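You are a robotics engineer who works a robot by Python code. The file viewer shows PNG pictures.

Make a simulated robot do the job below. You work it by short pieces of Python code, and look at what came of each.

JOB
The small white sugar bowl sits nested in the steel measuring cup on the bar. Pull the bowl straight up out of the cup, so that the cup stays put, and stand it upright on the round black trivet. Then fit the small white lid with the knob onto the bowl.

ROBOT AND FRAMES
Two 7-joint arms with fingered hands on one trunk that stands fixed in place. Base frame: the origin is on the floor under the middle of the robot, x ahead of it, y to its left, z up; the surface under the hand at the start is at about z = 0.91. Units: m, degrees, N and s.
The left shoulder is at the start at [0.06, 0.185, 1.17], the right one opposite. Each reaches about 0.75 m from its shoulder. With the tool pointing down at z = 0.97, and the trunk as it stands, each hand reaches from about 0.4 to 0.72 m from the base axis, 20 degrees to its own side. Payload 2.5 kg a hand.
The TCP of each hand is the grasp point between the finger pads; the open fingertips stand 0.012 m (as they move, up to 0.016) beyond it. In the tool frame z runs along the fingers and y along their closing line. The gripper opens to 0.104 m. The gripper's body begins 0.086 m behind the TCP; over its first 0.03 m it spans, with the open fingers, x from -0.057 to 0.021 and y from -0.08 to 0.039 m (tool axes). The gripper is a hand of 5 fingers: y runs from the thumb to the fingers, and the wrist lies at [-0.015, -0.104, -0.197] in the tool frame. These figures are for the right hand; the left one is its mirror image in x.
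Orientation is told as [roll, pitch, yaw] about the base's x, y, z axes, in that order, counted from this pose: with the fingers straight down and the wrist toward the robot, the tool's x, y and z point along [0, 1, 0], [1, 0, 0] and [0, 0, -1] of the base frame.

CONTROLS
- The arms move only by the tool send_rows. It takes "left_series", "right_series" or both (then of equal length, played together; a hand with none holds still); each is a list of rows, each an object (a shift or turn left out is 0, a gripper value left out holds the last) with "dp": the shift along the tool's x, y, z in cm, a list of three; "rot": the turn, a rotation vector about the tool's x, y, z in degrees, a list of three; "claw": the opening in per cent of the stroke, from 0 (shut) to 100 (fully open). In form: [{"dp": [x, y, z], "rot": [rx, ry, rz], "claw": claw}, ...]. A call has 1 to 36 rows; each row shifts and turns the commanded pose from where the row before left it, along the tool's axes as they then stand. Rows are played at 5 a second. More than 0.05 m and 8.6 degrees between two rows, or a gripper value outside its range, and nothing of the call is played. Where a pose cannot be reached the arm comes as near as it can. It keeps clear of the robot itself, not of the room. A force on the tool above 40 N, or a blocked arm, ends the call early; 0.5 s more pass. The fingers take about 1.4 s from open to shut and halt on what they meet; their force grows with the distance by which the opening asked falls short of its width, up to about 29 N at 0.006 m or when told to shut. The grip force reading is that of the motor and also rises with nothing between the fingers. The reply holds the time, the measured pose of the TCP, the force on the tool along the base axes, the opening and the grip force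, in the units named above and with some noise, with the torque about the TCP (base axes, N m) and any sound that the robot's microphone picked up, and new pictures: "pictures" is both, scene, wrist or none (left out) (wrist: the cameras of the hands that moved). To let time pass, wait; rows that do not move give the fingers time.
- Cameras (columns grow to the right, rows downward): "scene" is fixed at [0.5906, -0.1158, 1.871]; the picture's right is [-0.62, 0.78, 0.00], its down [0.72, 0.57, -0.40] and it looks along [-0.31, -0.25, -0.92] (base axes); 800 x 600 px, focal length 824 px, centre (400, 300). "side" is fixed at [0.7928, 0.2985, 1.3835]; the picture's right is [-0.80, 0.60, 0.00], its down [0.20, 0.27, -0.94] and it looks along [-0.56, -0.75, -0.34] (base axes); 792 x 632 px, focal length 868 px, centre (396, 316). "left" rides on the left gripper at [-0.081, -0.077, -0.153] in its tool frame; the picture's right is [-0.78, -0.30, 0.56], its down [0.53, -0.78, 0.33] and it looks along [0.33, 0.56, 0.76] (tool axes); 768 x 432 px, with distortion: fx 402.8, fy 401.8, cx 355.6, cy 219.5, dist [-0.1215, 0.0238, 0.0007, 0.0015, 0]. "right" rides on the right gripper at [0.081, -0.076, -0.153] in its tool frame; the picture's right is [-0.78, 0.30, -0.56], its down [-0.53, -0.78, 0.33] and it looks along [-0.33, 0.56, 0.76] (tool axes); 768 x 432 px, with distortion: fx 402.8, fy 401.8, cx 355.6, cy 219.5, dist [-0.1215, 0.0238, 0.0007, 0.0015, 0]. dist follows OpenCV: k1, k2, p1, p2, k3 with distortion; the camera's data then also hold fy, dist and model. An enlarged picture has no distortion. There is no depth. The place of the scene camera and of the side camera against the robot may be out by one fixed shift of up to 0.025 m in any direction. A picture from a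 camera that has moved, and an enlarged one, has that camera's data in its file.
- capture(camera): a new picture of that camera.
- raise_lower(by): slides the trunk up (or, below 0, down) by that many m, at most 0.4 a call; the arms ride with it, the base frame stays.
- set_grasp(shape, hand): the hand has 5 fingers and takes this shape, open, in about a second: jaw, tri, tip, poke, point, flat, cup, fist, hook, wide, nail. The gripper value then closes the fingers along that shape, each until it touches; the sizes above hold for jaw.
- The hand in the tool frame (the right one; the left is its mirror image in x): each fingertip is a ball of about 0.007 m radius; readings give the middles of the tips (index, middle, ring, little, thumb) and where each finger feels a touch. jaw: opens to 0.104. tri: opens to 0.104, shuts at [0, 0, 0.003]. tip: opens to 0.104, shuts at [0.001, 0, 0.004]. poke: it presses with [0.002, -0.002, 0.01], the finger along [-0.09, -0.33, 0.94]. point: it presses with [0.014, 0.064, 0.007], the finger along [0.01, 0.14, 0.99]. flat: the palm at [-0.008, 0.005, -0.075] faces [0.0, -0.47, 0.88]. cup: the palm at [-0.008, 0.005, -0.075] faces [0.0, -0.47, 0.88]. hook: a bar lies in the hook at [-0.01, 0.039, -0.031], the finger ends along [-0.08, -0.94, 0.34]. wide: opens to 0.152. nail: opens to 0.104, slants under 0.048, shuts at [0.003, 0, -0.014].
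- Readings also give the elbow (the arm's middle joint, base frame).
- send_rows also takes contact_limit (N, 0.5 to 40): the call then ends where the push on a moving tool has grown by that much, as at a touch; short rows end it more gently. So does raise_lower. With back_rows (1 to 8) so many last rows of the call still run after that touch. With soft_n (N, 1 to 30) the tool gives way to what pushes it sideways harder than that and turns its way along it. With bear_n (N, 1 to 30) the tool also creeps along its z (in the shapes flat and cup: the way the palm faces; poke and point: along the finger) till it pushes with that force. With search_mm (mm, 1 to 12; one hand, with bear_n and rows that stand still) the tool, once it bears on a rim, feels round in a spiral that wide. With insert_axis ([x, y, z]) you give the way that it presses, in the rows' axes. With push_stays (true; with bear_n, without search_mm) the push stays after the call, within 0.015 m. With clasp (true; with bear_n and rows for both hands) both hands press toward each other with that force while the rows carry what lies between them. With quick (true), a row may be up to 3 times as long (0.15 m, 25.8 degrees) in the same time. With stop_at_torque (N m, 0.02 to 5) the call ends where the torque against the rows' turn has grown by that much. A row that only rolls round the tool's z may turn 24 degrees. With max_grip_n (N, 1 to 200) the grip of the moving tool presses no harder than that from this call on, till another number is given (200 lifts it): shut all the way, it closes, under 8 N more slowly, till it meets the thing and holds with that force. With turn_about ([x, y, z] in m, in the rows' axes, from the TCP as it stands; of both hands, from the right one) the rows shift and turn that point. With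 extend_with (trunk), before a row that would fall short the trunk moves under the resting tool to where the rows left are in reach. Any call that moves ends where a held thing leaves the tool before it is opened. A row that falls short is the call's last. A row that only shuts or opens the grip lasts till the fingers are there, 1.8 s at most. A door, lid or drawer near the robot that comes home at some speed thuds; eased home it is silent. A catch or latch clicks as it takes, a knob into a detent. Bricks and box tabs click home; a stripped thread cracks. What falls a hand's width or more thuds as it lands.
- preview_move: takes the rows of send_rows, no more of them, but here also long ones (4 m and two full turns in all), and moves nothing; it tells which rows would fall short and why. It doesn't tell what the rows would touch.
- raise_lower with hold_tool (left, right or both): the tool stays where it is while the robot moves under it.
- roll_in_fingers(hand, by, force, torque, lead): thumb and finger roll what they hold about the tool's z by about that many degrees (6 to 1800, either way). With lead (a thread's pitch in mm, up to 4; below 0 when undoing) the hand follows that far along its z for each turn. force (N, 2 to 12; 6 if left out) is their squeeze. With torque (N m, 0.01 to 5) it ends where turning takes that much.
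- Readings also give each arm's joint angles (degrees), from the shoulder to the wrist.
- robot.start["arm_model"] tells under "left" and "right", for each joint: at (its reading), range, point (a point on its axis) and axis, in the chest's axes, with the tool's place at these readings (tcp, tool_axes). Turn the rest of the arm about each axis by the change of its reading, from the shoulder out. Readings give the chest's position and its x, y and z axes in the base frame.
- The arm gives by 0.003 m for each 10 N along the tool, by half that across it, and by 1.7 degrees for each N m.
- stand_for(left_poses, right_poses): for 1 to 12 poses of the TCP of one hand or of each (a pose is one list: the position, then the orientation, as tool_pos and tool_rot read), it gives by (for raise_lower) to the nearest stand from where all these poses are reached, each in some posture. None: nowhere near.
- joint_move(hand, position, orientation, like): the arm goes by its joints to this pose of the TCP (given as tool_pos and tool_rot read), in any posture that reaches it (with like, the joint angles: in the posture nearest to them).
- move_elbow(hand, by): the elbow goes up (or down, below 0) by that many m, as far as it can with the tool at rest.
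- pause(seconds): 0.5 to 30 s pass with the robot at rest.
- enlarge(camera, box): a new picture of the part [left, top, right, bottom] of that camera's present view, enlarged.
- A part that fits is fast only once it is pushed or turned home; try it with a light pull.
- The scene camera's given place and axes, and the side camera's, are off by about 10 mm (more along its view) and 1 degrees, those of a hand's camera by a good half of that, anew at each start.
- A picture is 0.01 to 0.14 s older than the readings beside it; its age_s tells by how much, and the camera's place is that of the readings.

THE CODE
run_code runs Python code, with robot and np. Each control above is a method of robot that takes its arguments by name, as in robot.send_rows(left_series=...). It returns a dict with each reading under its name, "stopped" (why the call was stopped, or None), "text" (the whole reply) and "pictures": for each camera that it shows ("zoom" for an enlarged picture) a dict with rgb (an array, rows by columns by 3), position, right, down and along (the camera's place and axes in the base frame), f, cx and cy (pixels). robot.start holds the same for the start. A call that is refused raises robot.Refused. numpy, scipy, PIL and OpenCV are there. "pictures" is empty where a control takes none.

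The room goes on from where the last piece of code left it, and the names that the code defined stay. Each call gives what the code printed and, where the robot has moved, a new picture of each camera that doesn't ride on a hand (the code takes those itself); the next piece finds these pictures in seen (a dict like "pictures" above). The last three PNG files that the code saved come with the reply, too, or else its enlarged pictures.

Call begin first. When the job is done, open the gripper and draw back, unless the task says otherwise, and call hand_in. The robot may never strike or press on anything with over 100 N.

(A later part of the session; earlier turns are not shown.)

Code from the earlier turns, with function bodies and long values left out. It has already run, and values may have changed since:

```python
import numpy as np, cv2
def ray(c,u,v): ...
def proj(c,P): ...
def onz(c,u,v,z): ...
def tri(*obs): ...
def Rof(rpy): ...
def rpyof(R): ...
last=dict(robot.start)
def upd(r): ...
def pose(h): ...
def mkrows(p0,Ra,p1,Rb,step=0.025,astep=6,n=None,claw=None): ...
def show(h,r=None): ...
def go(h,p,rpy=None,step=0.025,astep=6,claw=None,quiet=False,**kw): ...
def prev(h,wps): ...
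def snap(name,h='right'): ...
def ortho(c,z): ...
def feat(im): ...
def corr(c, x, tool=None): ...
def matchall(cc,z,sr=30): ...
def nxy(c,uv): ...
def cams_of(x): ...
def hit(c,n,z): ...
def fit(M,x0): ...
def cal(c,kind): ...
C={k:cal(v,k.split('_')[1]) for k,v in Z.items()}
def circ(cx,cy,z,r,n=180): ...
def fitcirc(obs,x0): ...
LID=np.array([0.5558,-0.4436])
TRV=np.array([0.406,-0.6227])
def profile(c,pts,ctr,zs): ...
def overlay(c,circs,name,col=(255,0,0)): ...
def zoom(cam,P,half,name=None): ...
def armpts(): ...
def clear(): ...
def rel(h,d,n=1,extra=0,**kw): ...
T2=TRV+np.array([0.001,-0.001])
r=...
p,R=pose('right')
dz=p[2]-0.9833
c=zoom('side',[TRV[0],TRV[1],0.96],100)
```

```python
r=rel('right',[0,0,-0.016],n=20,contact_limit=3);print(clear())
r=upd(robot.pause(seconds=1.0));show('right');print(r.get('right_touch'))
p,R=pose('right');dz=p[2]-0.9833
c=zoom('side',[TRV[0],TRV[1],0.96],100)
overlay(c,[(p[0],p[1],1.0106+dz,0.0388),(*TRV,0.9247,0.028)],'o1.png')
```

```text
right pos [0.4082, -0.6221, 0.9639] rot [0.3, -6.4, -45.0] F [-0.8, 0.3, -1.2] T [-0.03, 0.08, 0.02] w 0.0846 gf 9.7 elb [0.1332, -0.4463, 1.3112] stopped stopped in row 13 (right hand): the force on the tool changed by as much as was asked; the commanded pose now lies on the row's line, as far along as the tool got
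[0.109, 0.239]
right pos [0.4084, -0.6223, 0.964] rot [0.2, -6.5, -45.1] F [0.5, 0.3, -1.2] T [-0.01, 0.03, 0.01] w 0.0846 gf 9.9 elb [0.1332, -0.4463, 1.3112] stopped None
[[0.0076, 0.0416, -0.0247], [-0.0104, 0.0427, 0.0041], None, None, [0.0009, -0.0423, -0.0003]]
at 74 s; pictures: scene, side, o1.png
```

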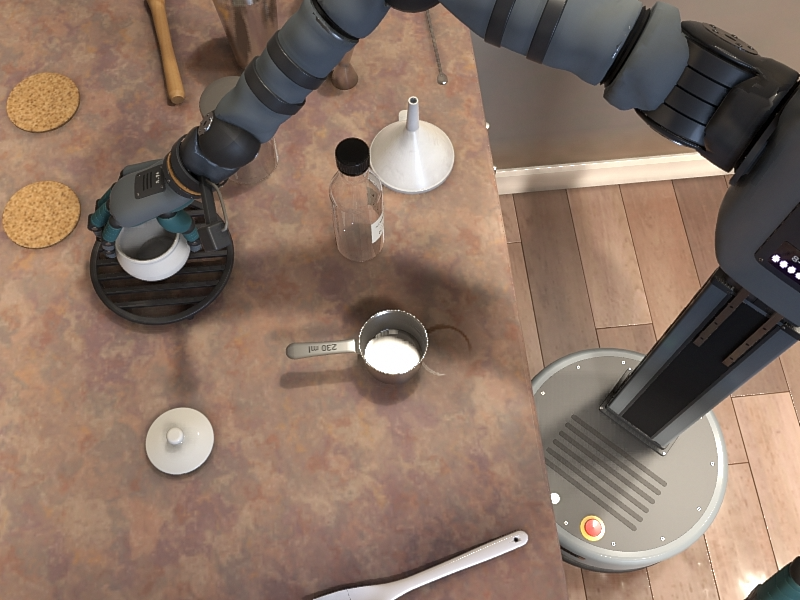

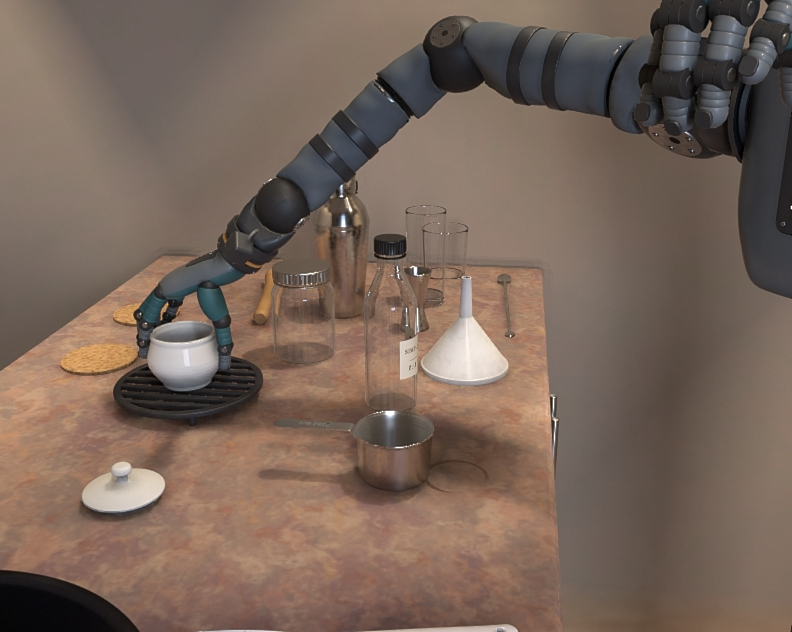

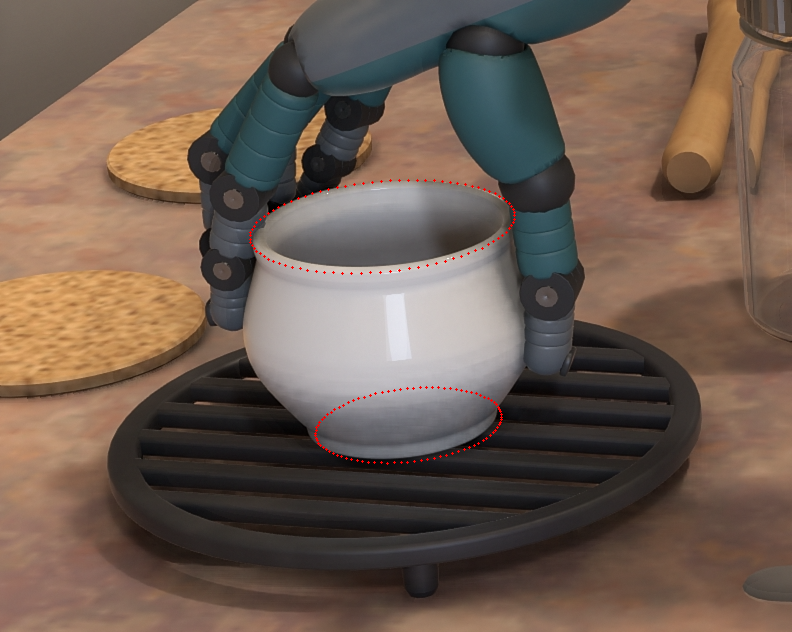

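```python
r=rel('right',[0,0,-0.0008],n=2,extra=5)
for cl in (82,88,94,100):
    r=upd(robot.send_rows(right_series=[{'claw':cl},{},{}]));show('right');print('  ',r.get('right_touch'))
p,R=pose('right');dz=p[2]-0.9833
c=zoom('side',[TRV[0],TRV[1],0.96],100)
overlay(c,[(p[0],p[1],1.0106+dz,0.0388),(*TRV,0.9247,0.028)],'o1.png')
```

```text
right pos [0.4081, -0.6222, 0.9638] rot [0.4, -6.5, -45.0] F [0.9, -0.2, 1.4] T [-0.02, 0.05, -0.03] w 0.0846 gf 10.4 elb [0.1295, -0.4453, 1.3089] stopped None
right pos [0.4087, -0.6231, 0.9637] rot [0.4, -6.5, -45.0] F [0.1, -0.3, 1.4] T [0.02, 0.03, 0.01] w 0.0845 gf 0.1 elb [0.1329, -0.4451, 1.3088] stopped None
   [[0.0065, 0.0427, -0.0255], [-0.0101, 0.0429, 0.004], None, None, [0.001, -0.0427, -0.002]]
right pos [0.4079, -0.6225, 0.9649] rot [0.4, -6.6, -45.1] F [-2.0, 0.7, 4.1] T [0.0, 0.04, 0.0] w 0.0921 gf 7.7 elb [0.1309, -0.4428, 1.3097] stopped None
   [[0.007, 0.0391, -0.0236], None, None, None, [0.0014, -0.0441, -0.0014]]
right pos [0.4083, -0.6227, 0.9646] rot [0.3, -6.6, -45.0] F [-1.2, -0.5, 0.7] T [0.0, -0.01, 0.02] w 0.0893 gf 0.1 elb [0.1309, -0.4428, 1.3097] stopped None
   [[0.0072, 0.0386, -0.025], None, None, None, [0.0005, -0.0464, -0.0016]]
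right pos [0.4084, -0.6225, 0.9648] rot [0.3, -6.6, -45.0] F [0.5, 0.2, -1.0] T [-0.01, 0.02, -0.02] w 0.0964 gf 0.1 elb [0.1309, -0.4428, 1.3097] stopped None
   None
at 87 s; pictures: scene, side, o1.png
```

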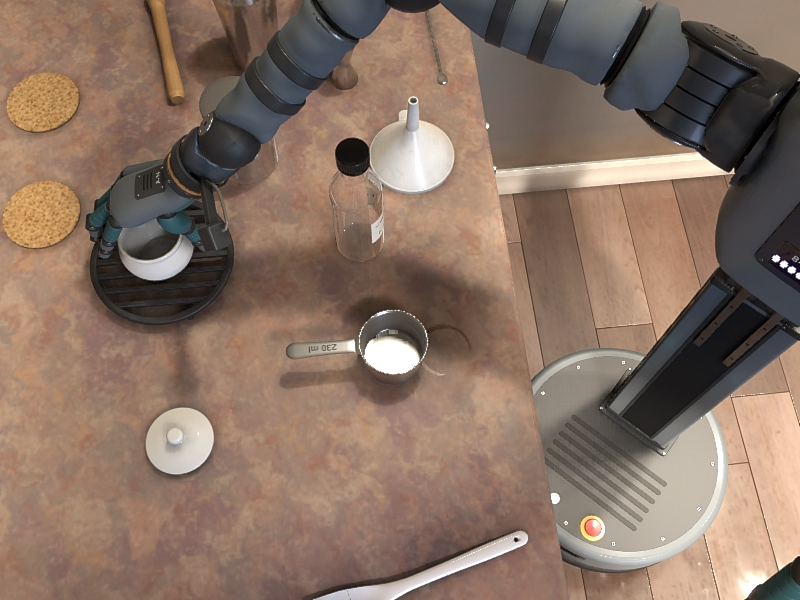

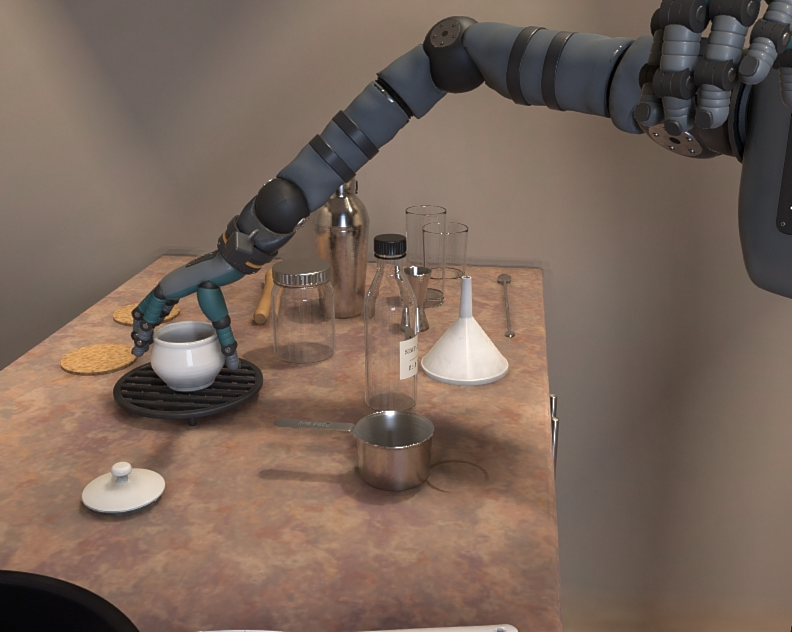

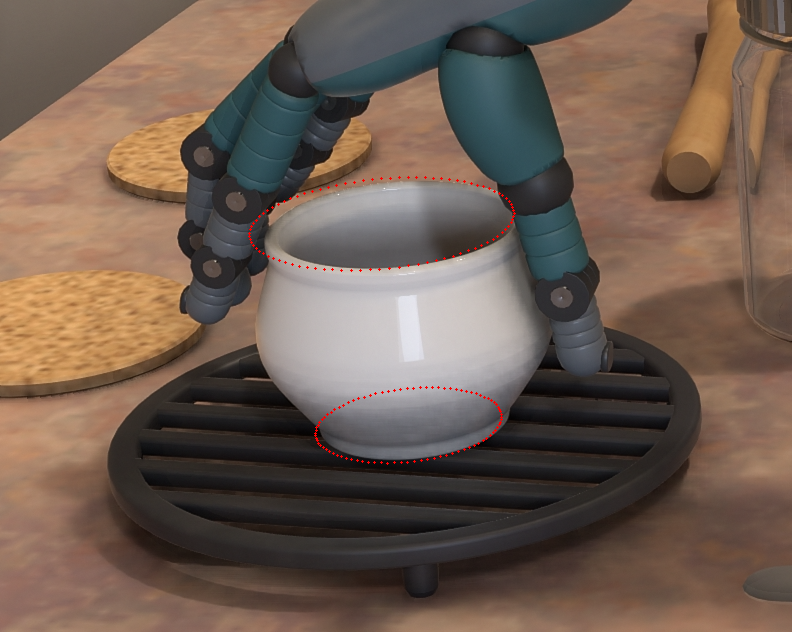

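```python
r=rel('right',[-0.001,0.001,0.015],n=6,contact_limit=3);print(r.get('right_touch'))
r=rel('right',[0,0,0.07],n=8,contact_limit=4);print(r.get('right_touch'),clear())
r=go('right',[0.42,-0.58,1.12],[0,0,-45],step=0.02);print(clear(),last['right_joint angles'])
upd(robot.pause(seconds=0.5));vb1=cal(snap('vG'),'right')
r=go('right',[0.52,-0.46,1.10],[0,0,-38],step=0.02);print(clear(),last['right_joint angles'])
bs=zoom('side',[TRV[0],TRV[1],0.965],70,'o1.png');bt=zoom('scene',[TRV[0],TRV[1],0.98],70,'o2.png')
```

```text
right pos [0.4074, -0.6219, 0.978] rot [0.3, -6.6, -45.1] F [0.9, 0.0, 0.1] T [-0.01, 0.01, 0.02] w 0.0968 gf 0.0 elb [0.1252, -0.4449, 1.3175] stopped None
None
right pos [0.4071, -0.6239, 1.0472] rot [0.3, -6.6, -45.0] F [0.9, -0.2, -0.4] T [-0.01, -0.02, 0.0] w 0.0968 gf 0.1 elb [0.1216, -0.4279, 1.3751] stopped None
None [0.167, 0.296]
right pos [0.4196, -0.5781, 1.1214] rot [0.1, 0.1, -44.7] F [0.0, -0.2, -0.6] T [0.0, -0.03, 0.04] w 0.0968 gf 0.2 elb [0.1115, -0.419, 1.411] stopped None
[0.237, 0.361] [-13.9, 122.1, -18.6, 79.9, 104.2, -35.3, 41.8]
right pos [0.5201, -0.4615, 1.0985] rot [-0.4, -0.1, -38.2] F [-0.9, -0.7, -0.5] T [0.0, -0.02, -0.03] w 0.0968 gf 0.0 elb [0.1972, -0.3791, 1.4115] stopped None
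[0.259, 0.402] [-40.1, 133.8, 6.0, 80.7, 97.0, -35.0, 61.8]
at 102 s; pictures: scene, side, vG.png, o1.png, o2.png
```

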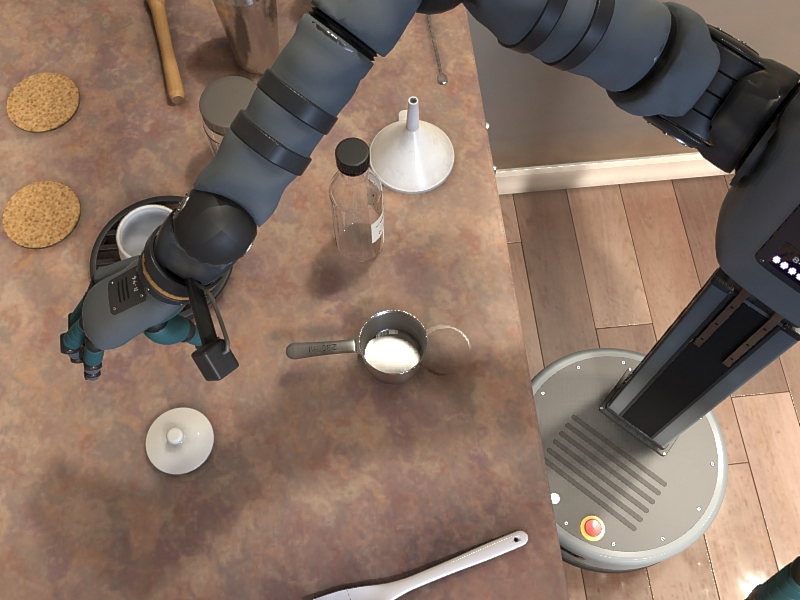

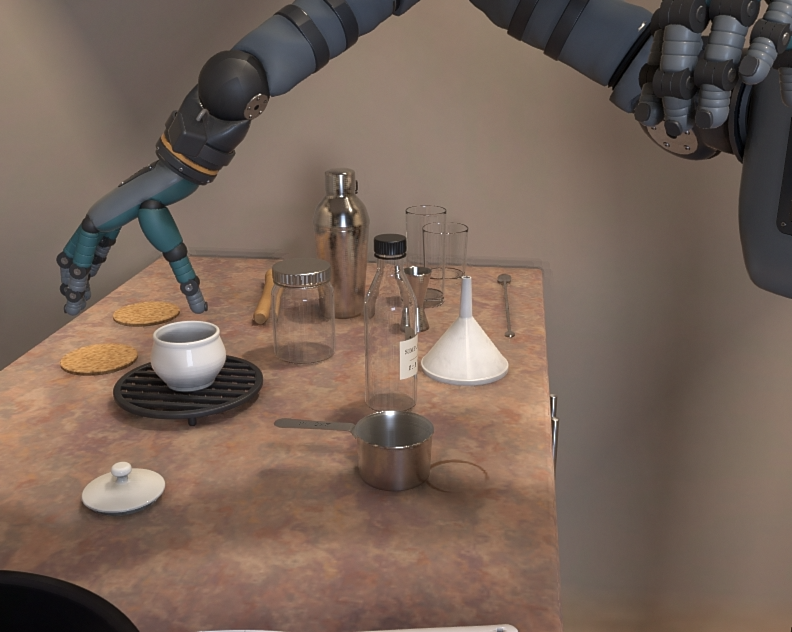

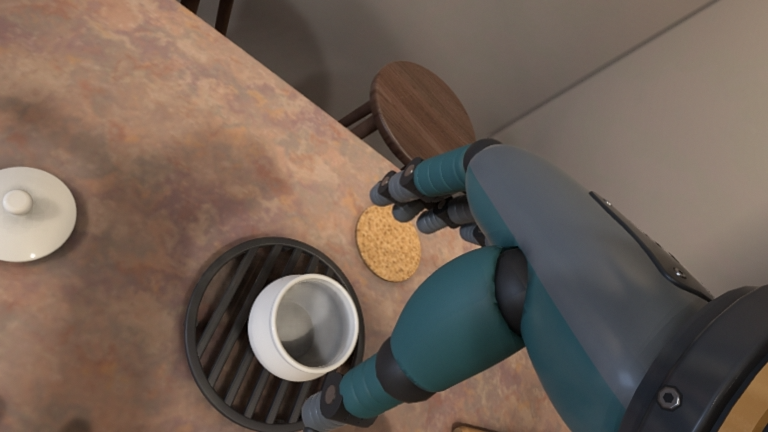

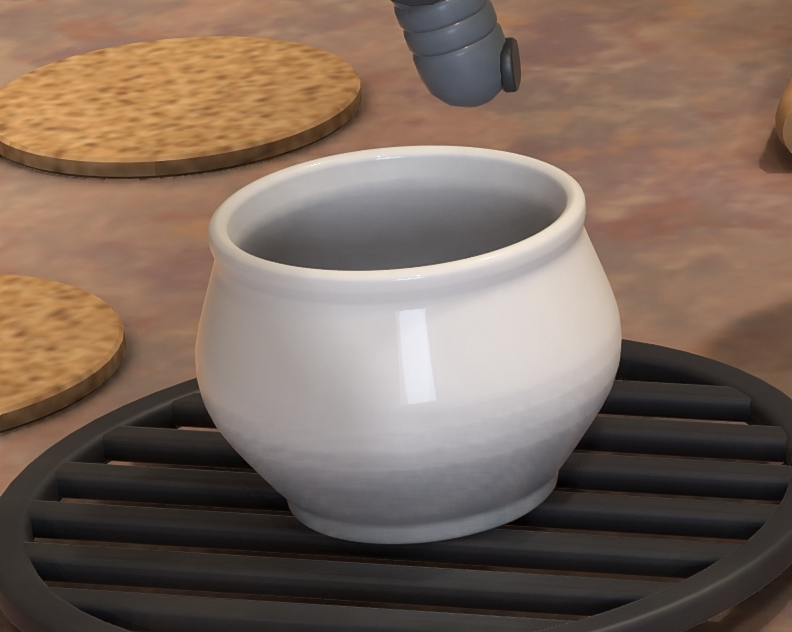

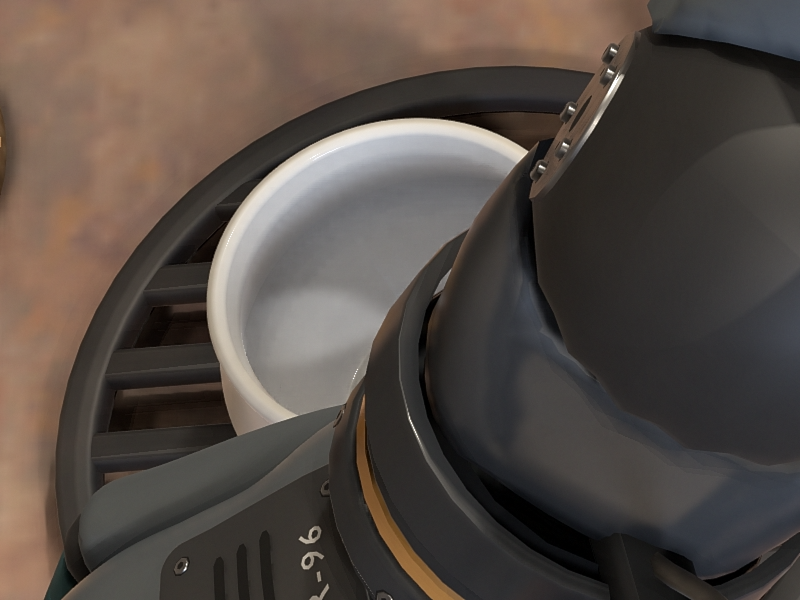

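```python
r=go('right',[LID[0],LID[1],1.02],[0,0,-38],step=0.02);print(clear(),last['right_joint angles'])
r=upd(robot.set_grasp(shape='tri',hand='right'))
r=upd(robot.send_rows(right_series=[{'claw':42},{},{}]));print(r['right_fingertips'],r['right_grip_width'])
print('knob',profile(C['l_side'],[(317,212),(320,195),(330,232),(349,242),(348,255),(434,195),(432,208),(422,226),(411,236),(413,248)],LID,np.arange(0.926,0.946,0.002)))
c=C['l_side'];overlay(c,[(*LID,0.917,0.039),(*LID,0.939,0.0102),(*LID,0.927,0.007),(*LID,0.9085,0.033)],'o3.png')
bt=zoom('scene',[TRV[0],TRV[1],0.98],70,'o2.png')
c2=cal(robot.capture(camera='right')['pictures']['right'],'right')
overlay(c2,[(*LID,0.917,0.039),(*LID,0.939,0.0102)],'o1.png')
```

```text
right pos [0.5564, -0.4416, 1.0197] rot [0.1, 0.2, -37.7] F [0.3, 0.9, -0.1] T [0.02, -0.01, -0.03] w 0.0968 gf 0.0 elb [0.2485, -0.3622, 1.3599] stopped None
[0.231, 0.382] [-61.4, 138.0, 14.6, 69.9, 93.8, -28.3, 69.3]
[[0.0092, 0.0293, 0.0045], [-0.0096, 0.0287, 0.0038], [-0.0249, -0.0062, -0.0561], [-0.0375, -0.0087, -0.0625], [0.0, -0.03, 0.0037]] 0.0443
knob [(np.float64(0.926), np.float64(0.007)), (np.float64(0.928), np.float64(0.0051)), (np.float64(0.93), np.float64(0.0053)), (np.float64(0.932), np.float64(0.005)), (np.float64(0.934), np.float64(0.0063)), (np.float64(0.936), np.float64(0.0084)), (np.float64(0.938), np.float64(0.0093)), (np.float64(0.94), np.float64(0.0096)), (np.float64(0.942), np.float64(0.0089)), (np.float64(0.944), np.float64(0.0097))]
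at 109 s; pictures: scene, side, o3.png, o2.png, o1.png
```

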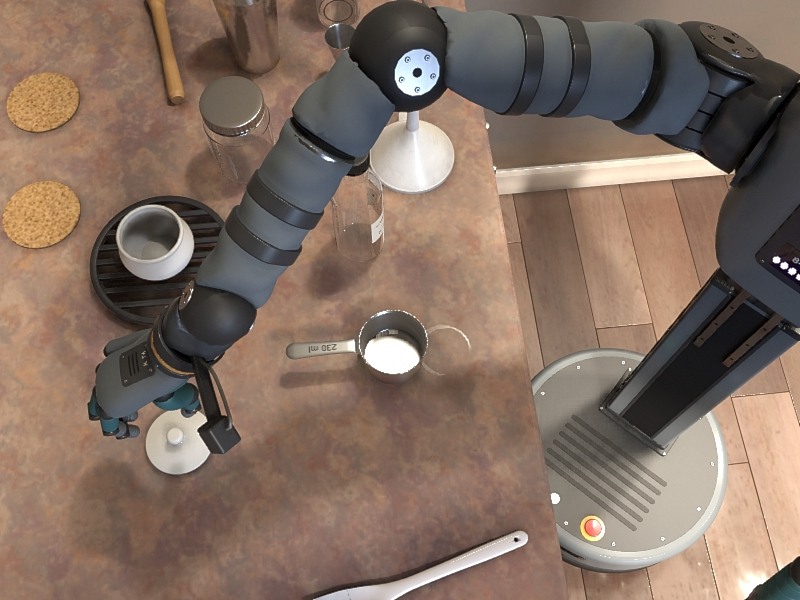

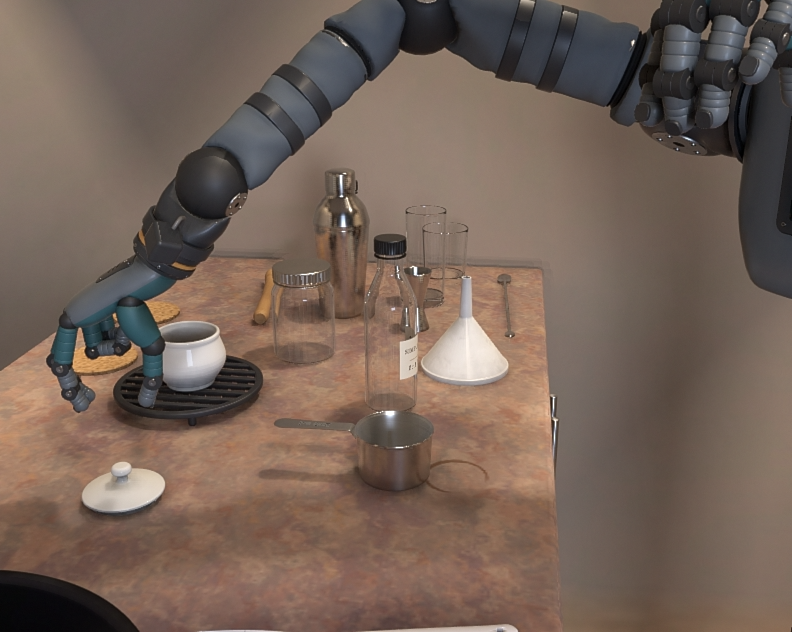

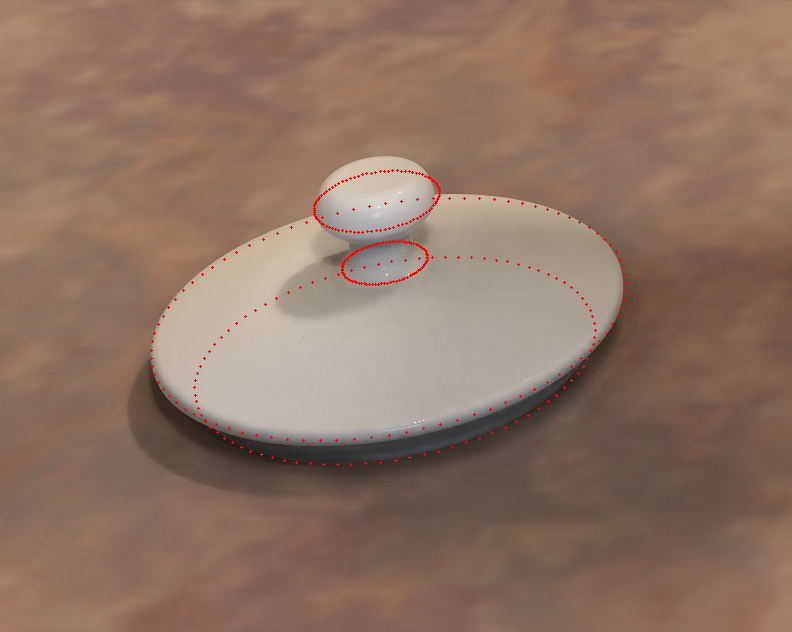

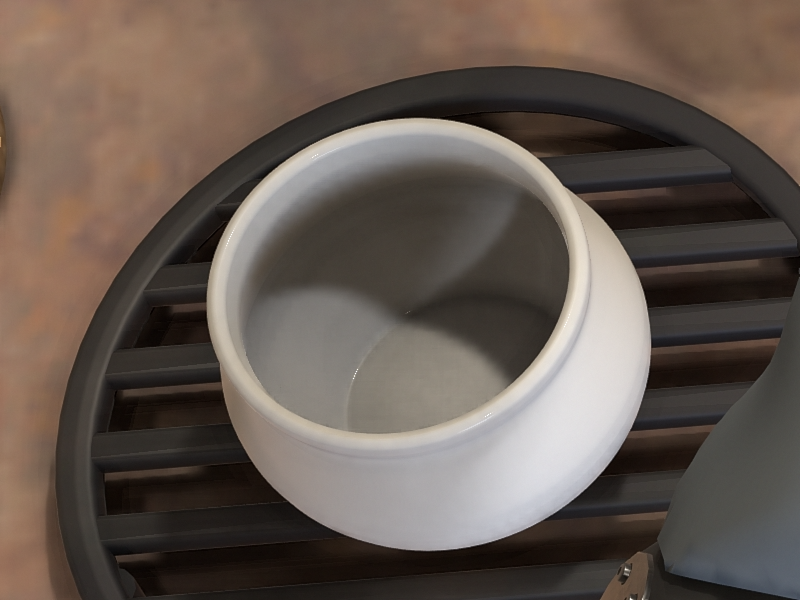

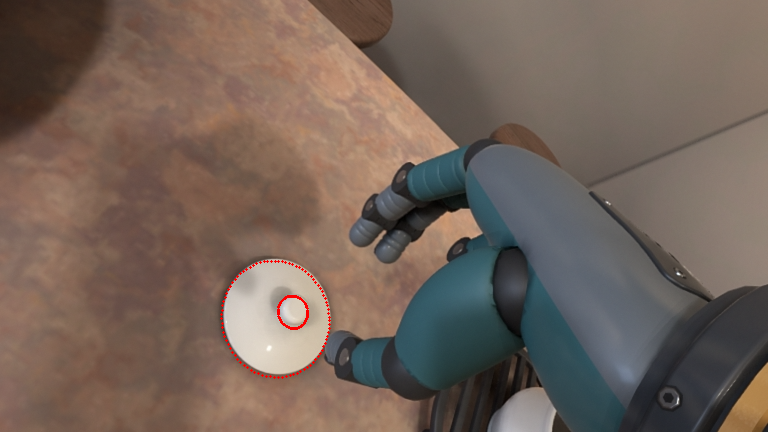

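```python
q,e=fitcirc([(bt,[(415,118),(206,310),(591,270),(372,452)]),(bs,[(209,230),(586,203),(430,146)])],[.40,-.62,.99,.04]);print(q,e)
q2,e=fitcirc([(bt,[(569,265),(372,433),(225,312)]),(bs,[(227,232),(568,197),(345,270)])],[.40,-.62,.99,.04]);print(q2,e)
BW=(q[:2]+q2[:2])/2;BZ=(q[2]+q2[2])/2
ty=Rof([0,0,-38])[:2,1]
G=LID-0.001*ty
for z in (0.98,0.955,0.9425):
    r=go('right',[G[0],G[1],z],[0,0,-38],step=0.01 if z>0.95 else 0.004,contact_limit=3);print(clear(),last['right_joint angles'],r.get('right_touch'))
    if r['stopped']:break
c=zoom('side',[LID[0],LID[1],0.94],70,'o1.png')
c2=cal(robot.capture(camera='right')['pictures']['right'],'right')
overlay(c2,[(*LID,0.917,0.039),(*LID,0.939,0.0096)],'o2.png')
overlay(vb1,[(*BW,BZ,0.0388)],'o3.png')
```

```text
[ 0.4048 -0.6203  0.9905  0.039 ] 0.0005445571964665108
[ 0.4046 -0.6211  0.9908  0.0352] 0.000340447797417473
right pos [0.5538, -0.4431, 0.9881] rot [0.0, 0.0, -38.1] F [1.3, 0.2, -0.1] T [-0.02, -0.05, 0.03] w 0.0445 gf 0.0 elb [0.2706, -0.341, 1.3486] stopped None
[0.224, 0.384] [-65.7, 144.1, 5.8, 67.9, 99.1, -19.5, 73.6] None
right pos [0.5548, -0.444, 0.9862] rot [0.0, 0.0, -38.1] F [0.3, 0.0, 0.6] T [0.01, 0.04, 0.01] w 0.0445 gf 0.0 elb [0.274, -0.3348, 1.3539] stopped None
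[0.227, 0.388] [-65.7, 146.7, 1.5, 68.0, 104.5, -16.6, 72.2] None
right pos [0.5551, -0.4441, 0.9866] rot [0.0, 0.0, -38.1] F [0.3, -0.7, -0.5] T [0.04, 0.0, 0.01] w 0.0445 gf 0.1 elb [0.274, -0.3348, 1.3539] stopped None
[0.228, 0.388] [-65.7, 146.7, 1.6, 67.9, 104.5, -16.7, 72.1] None
at 112 s; pictures: scene, side, o1.png, o2.png, o3.png
```

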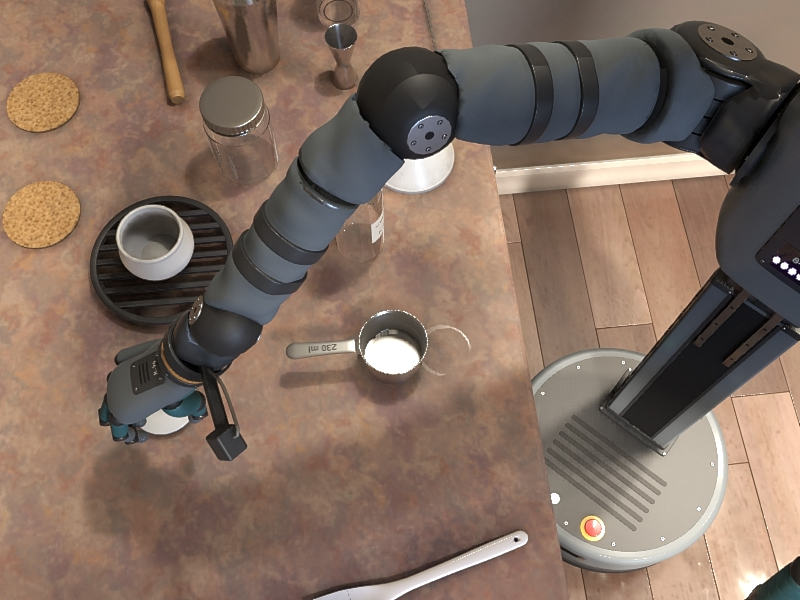

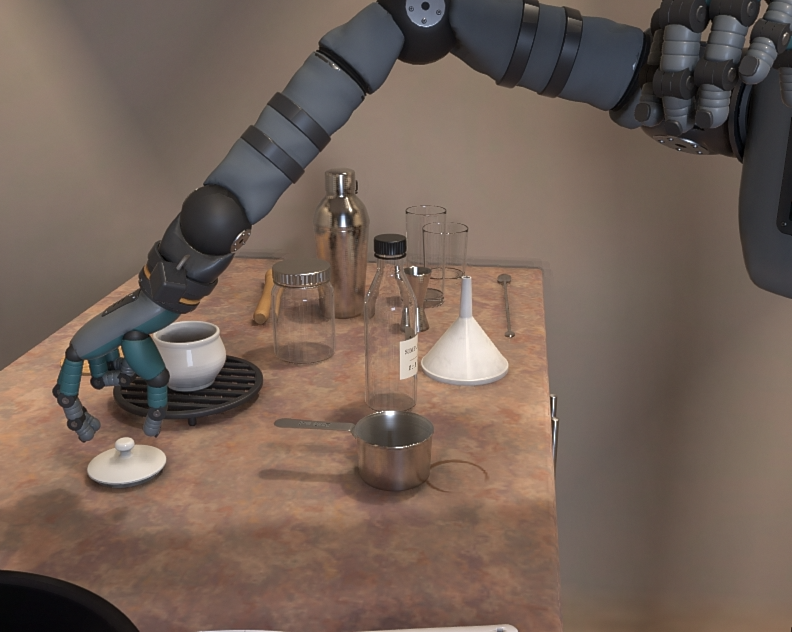

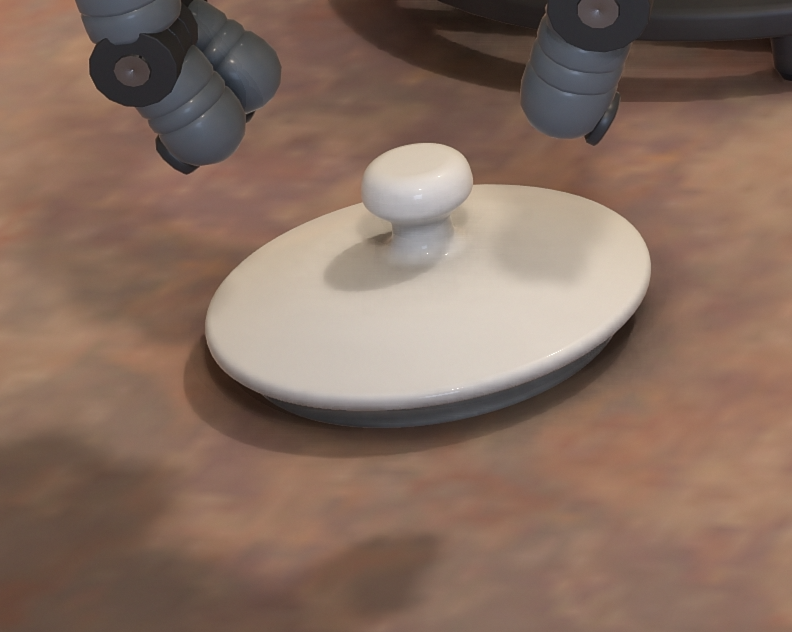

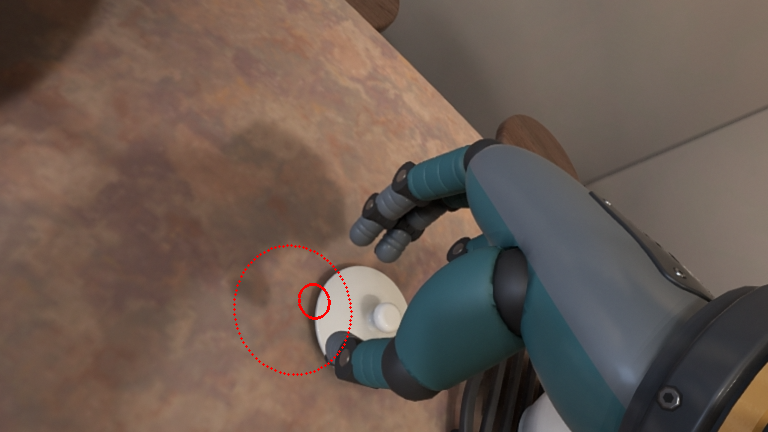

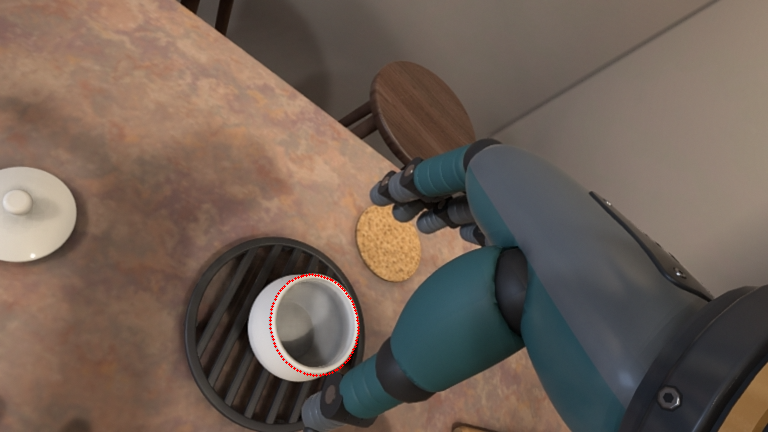

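```python
print(r['text'])
r=go('right',[0.54,-0.44,1.06],[0,0,-30],step=0.02);print(clear(),last['right_joint angles'])
r=upd(robot.move_elbow(hand='right',by=-0.07));show('right');print(clear(),last['right_joint angles'])
r=upd(robot.pause(seconds=1.0))
ls=zoom('side',[0.53,-0.485,0.925],70,'o1.png');lt=zoom('scene',[0.53,-0.485,0.925],70,'o2.png')
c2=cal(snap('vH'),'right')
```

```text
clock: 111.6
left_tool_pos: [0.3793, 0.0498, 1.321]
left_tool_rot: [0.1, 0.1, 0.0]
left_contact_force: [0.6, -0.2, 0.6]
left_ft_torque: [0.02, -0.01, -0.04]
left_grip_width: 0.1034
left_grip_force: 0.0
left_shape: jaw
left_fingertips: [[-0.0052, 0.0578, 0.0031], [0.011, 0.0594, 0.0039], [0.0283, 0.0602, 0.0], [0.0427, 0.0569, -0.0192], [-0.0008, -0.0592, 0.0022]]
left_joint angles: [132.8, 31.4, -83.0, 108.4, 97.8, -97.9, 77.9]
left_elbow: [0.2331, 0.3103, 1.4445]
right_tool_pos: [0.5551, -0.4441, 0.9866]
right_tool_rot: [0.0, 0.0, -38.1]
right_contact_force: [0.3, -0.7, -0.5]
right_ft_torque: [0.04, 0.0, 0.01]
right_grip_width: 0.0445
right_grip_force: 0.1
right_shape: tri
right_fingertips: [[0.0092, 0.0293, 0.0045], [-0.0096, 0.0287, 0.0038], [-0.0249, -0.0062, -0.0561], [-0.0375, -0.0087, -0.0625], [0.0, -0.03, 0.0037]]
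right_joint angles: [-65.7, 146.7, 1.6, 67.9, 104.5, -16.7, 72.1]
right_elbow: [0.274, -0.3348, 1.3539]
right hand out of reach, approached as far as the arm can: row 1 (row 1: joint 1, 2 at its end (1 is at the shoulder); short by 0.004 m and 0.0 degrees)
right joints allow a turn about the tool's z of: [0.0, -10.0]
trunk travel left (down, up): [-0.834, 0.016]
chest position: [0.0054, -0.0021, 1.2804]
chest axes: [[1.0, 0.0, -0.0039], [0.0, 1.0, 0.0012], [0.0039, -0.0012, 1.0]]
right pos [0.5405, -0.4397, 1.0597] rot [-0.2, -0.4, -29.9] F [-0.8, -0.1, 0.2] T [-0.01, 0.01, -0.03] w 0.0445 gf 0.0 elb [0.2133, -0.3769, 1.3875] stopped None
[0.239, 0.386] [-49.0, 133.5, 10.7, 78.6, 94.8, -27.9, 58.6]
right pos [0.5395, -0.4392, 1.059] rot [-0.1, -0.1, -29.9] F [-0.4, -1.6, 0.3] T [0.0, -0.03, -0.03] w 0.0445 gf 0.1 elb [0.1897, -0.4184, 1.3262] stopped None
[0.199, 0.319] [-65.3, 117.3, 48.1, 78.4, 73.7, -47.4, 55.6]
at 115 s; pictures: scene, side, o1.png, o2.png, vH.png
```

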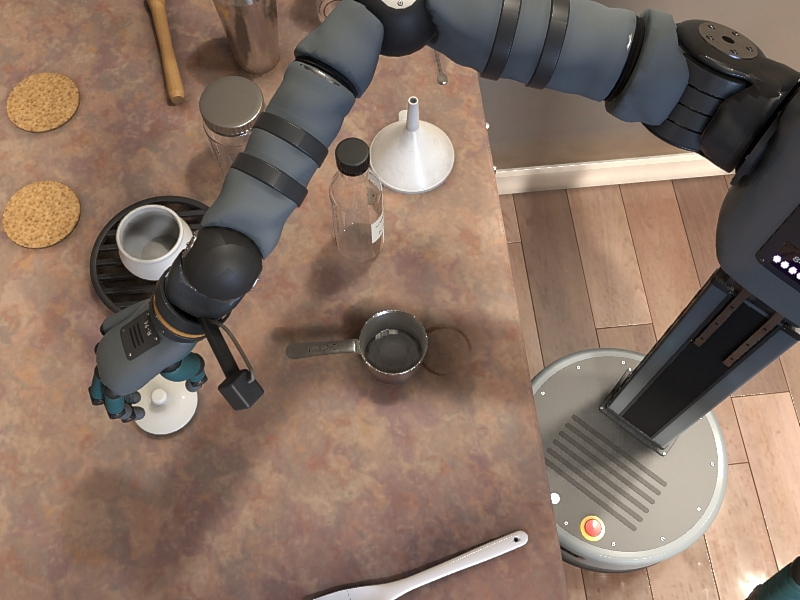

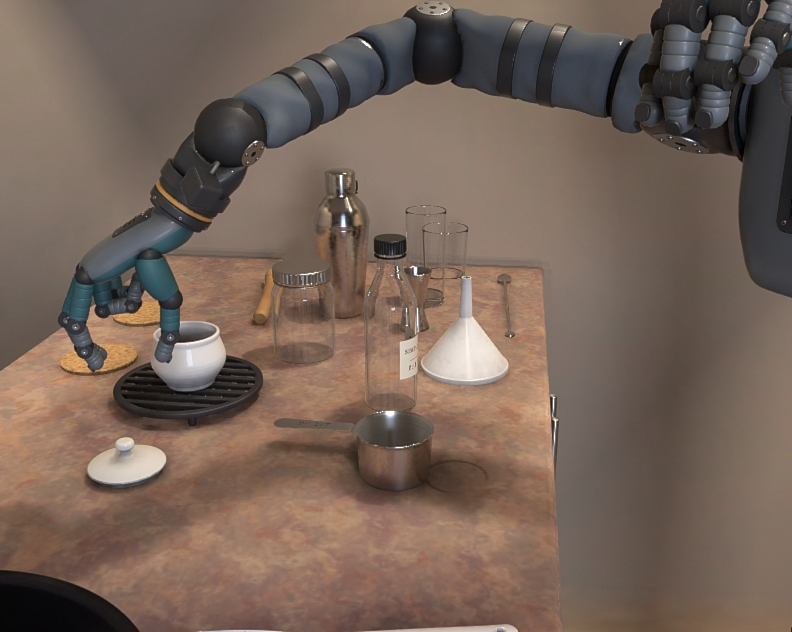

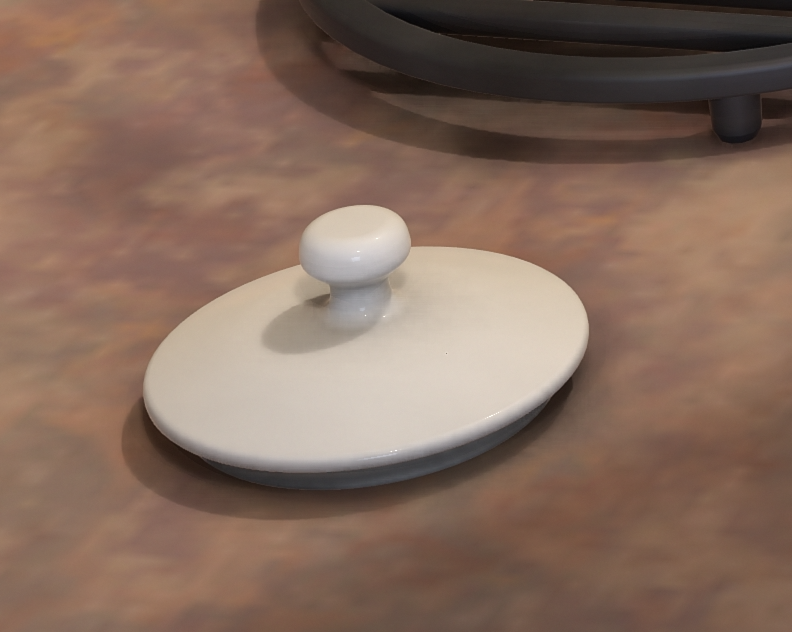

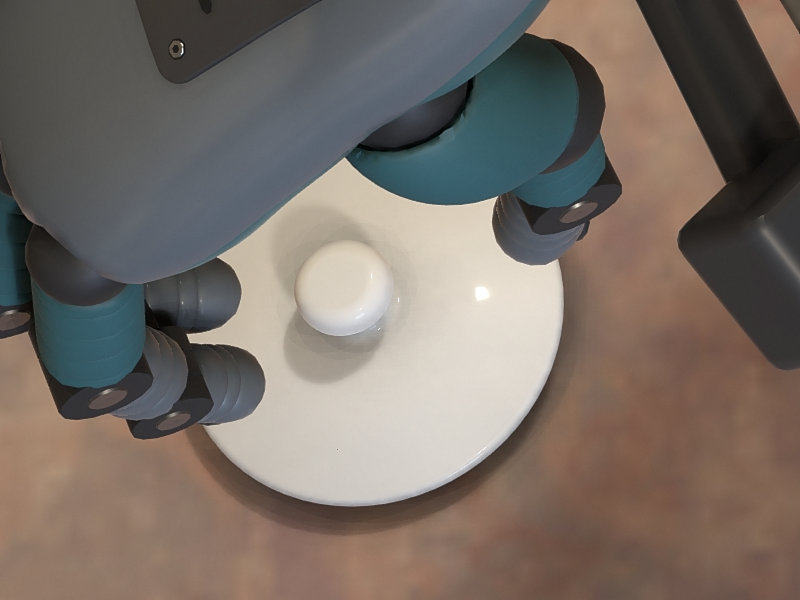

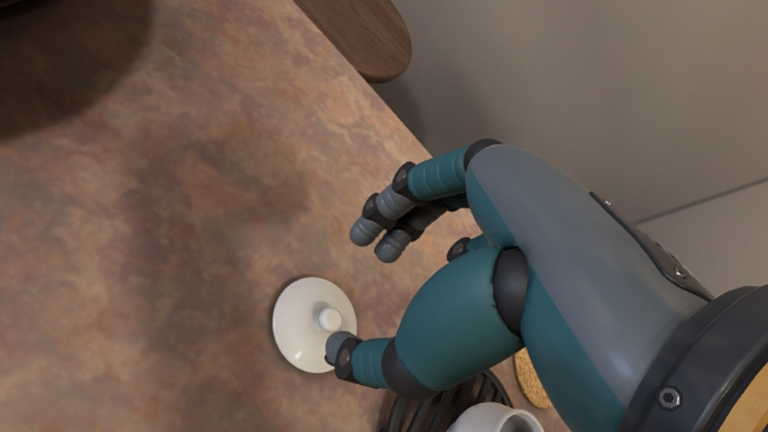

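```python
print('knob',tri((lt,342,282),(ls,354,224)))
q,e=fitcirc([(lt,[(563,298),(350,506),(230,455),(500,445)]),(ls,[(143,392),(589,329),(445,247),(300,468)])],[.53,-.49,.92,.04]);print(q,e)
LID2=(q[:2]+tri((lt,342,282),(ls,354,224))[0][:2])/2;print(LID2)
overlay(c2,[(*LID2,0.917,0.039),(*LID2,0.939,0.0096)],'o1.png')
r=upd(robot.move_elbow(hand='right',by=0.04))
r=upd(robot.raise_lower(by=-0.09,hold_tool='right'));show('right');print(clear(),last['right_joint angles'],last['chest position'])
prev('right',[([LID2[0],LID2[1],z],[0,0,-38]) for z in (1.04,1.0,0.97,0.94,1.0,1.08)]+[([BW[0],BW[1],z],[0,0,-45]) for z in (1.08,1.04,1.01)]);
```

```text
knob (array([ 0.5349, -0.4898,  0.9437]), [0.0, 0.0])
[ 0.5348 -0.491   0.9169  0.0392] 0.0006886816033369464
[ 0.5348 -0.4904]
right pos [0.538, -0.4396, 1.0613] rot [0.0, -0.2, -29.9] F [-0.1, -0.4, -0.1] T [0.02, 0.04, 0.03] w 0.0445 gf 0.0 elb [0.1819, -0.3995, 1.299] stopped None
[0.184, 0.296] [-41.8, 125.7, 27.3, 76.4, 93.7, -49.0, 46.5] [0.0043, -0.0022, 1.191]
every row is in reach
right fingertips at the last pose, as now bent (base frame): [[0.432, -0.635, 1.005], [0.42, -0.648, 1.005], [0.383, -0.633, 1.065], [0.373, -0.64, 1.071], [0.384, -0.599, 1.006]]
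at 119 s; pictures: scene, side, o1.png
```

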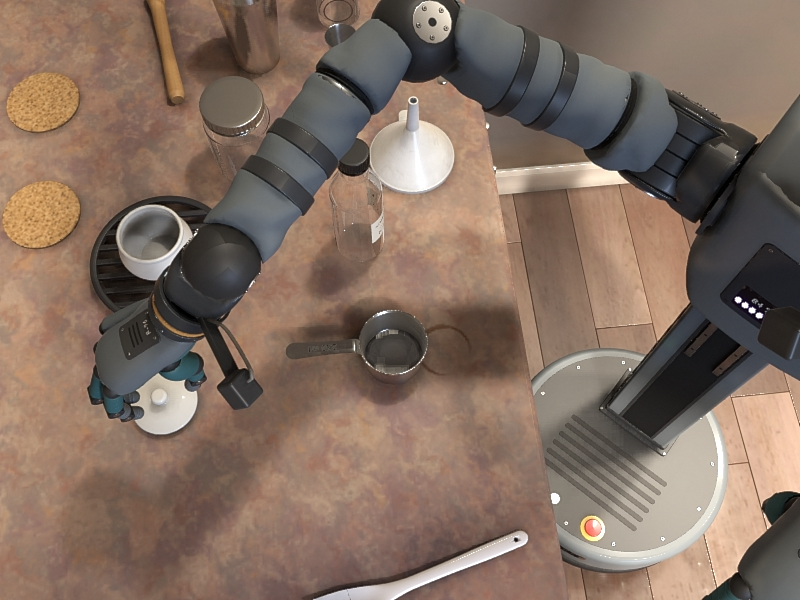

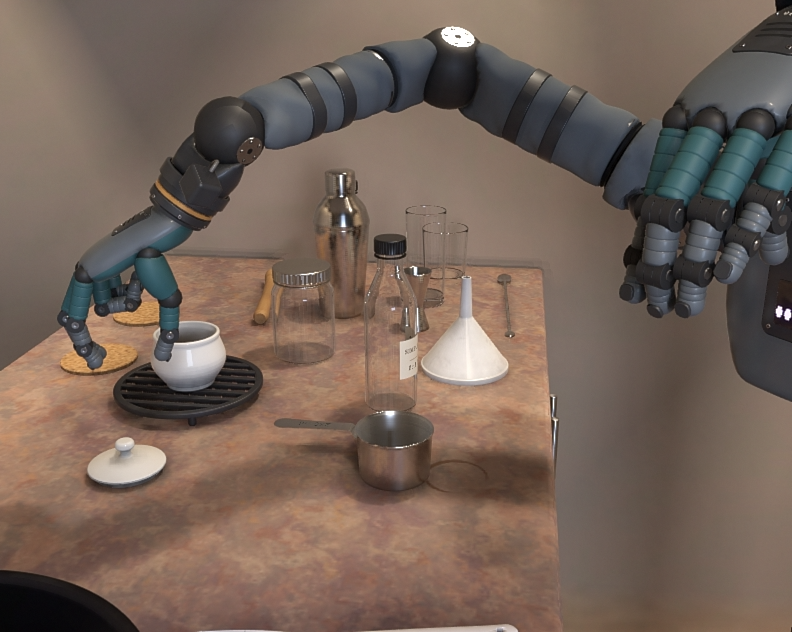

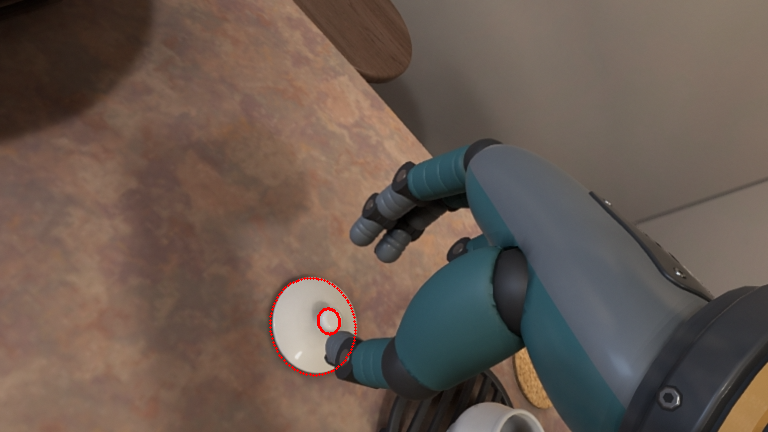

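```python
G=LID2-0.001*ty
for z in (1.04,1.0,0.972):
    r=go('right',[G[0],G[1],z],[0,0,-38],step=0.012,contact_limit=3 if z<1.02 else 10);print(clear(),last['right_joint angles'],r.get('right_touch'))
    if r['stopped'] or 'out of reach' in r['text'] or min(clear())<0.1:print('!!');break
upd(robot.pause(seconds=1.0))
c=zoom('side',[LID2[0],LID2[1],0.94],70);overlay(c,[(*LID2,0.917,0.039),(*LID2,0.939,0.0096)],'o1.png')
c2=cal(robot.capture(camera='right')['pictures']['right'],'right')
overlay(c2,[(*LID2,0.917,0.039),(*LID2,0.939,0.0096)],'o2.png')
```

```text
right pos [0.5345, -0.4901, 1.0386] rot [0.0, -0.3, -38.1] F [0.3, -0.5, 0.2] T [-0.01, -0.02, 0.01] w 0.0445 gf 0.1 elb [0.1883, -0.4028, 1.2869] stopped None
[0.167, 0.287] [-46.7, 124.8, 26.1, 68.9, 94.1, -47.4, 48.0] None
right pos [0.5338, -0.4898, 0.9983] rot [0.0, 0.1, -37.9] F [0.0, -0.7, 0.6] T [0.01, -0.02, -0.03] w 0.0445 gf 0.0 elb [0.1969, -0.4037, 1.2734] stopped None
[0.148, 0.278] [-51.7, 124.5, 25.1, 69.7, 91.8, -42.1, 51.9] None
right pos [0.5336, -0.4886, 0.973] rot [0.0, 0.1, -37.9] F [-0.2, 0.7, -0.2] T [0.01, 0.0, -0.05] w 0.0445 gf 0.1 elb [0.2023, -0.3991, 1.2672] stopped None
[0.14, 0.276] [-55.4, 124.9, 24.7, 69.5, 90.4, -38.6, 54.8] None
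at 125 s; pictures: scene, side, o1.png, o2.png
```

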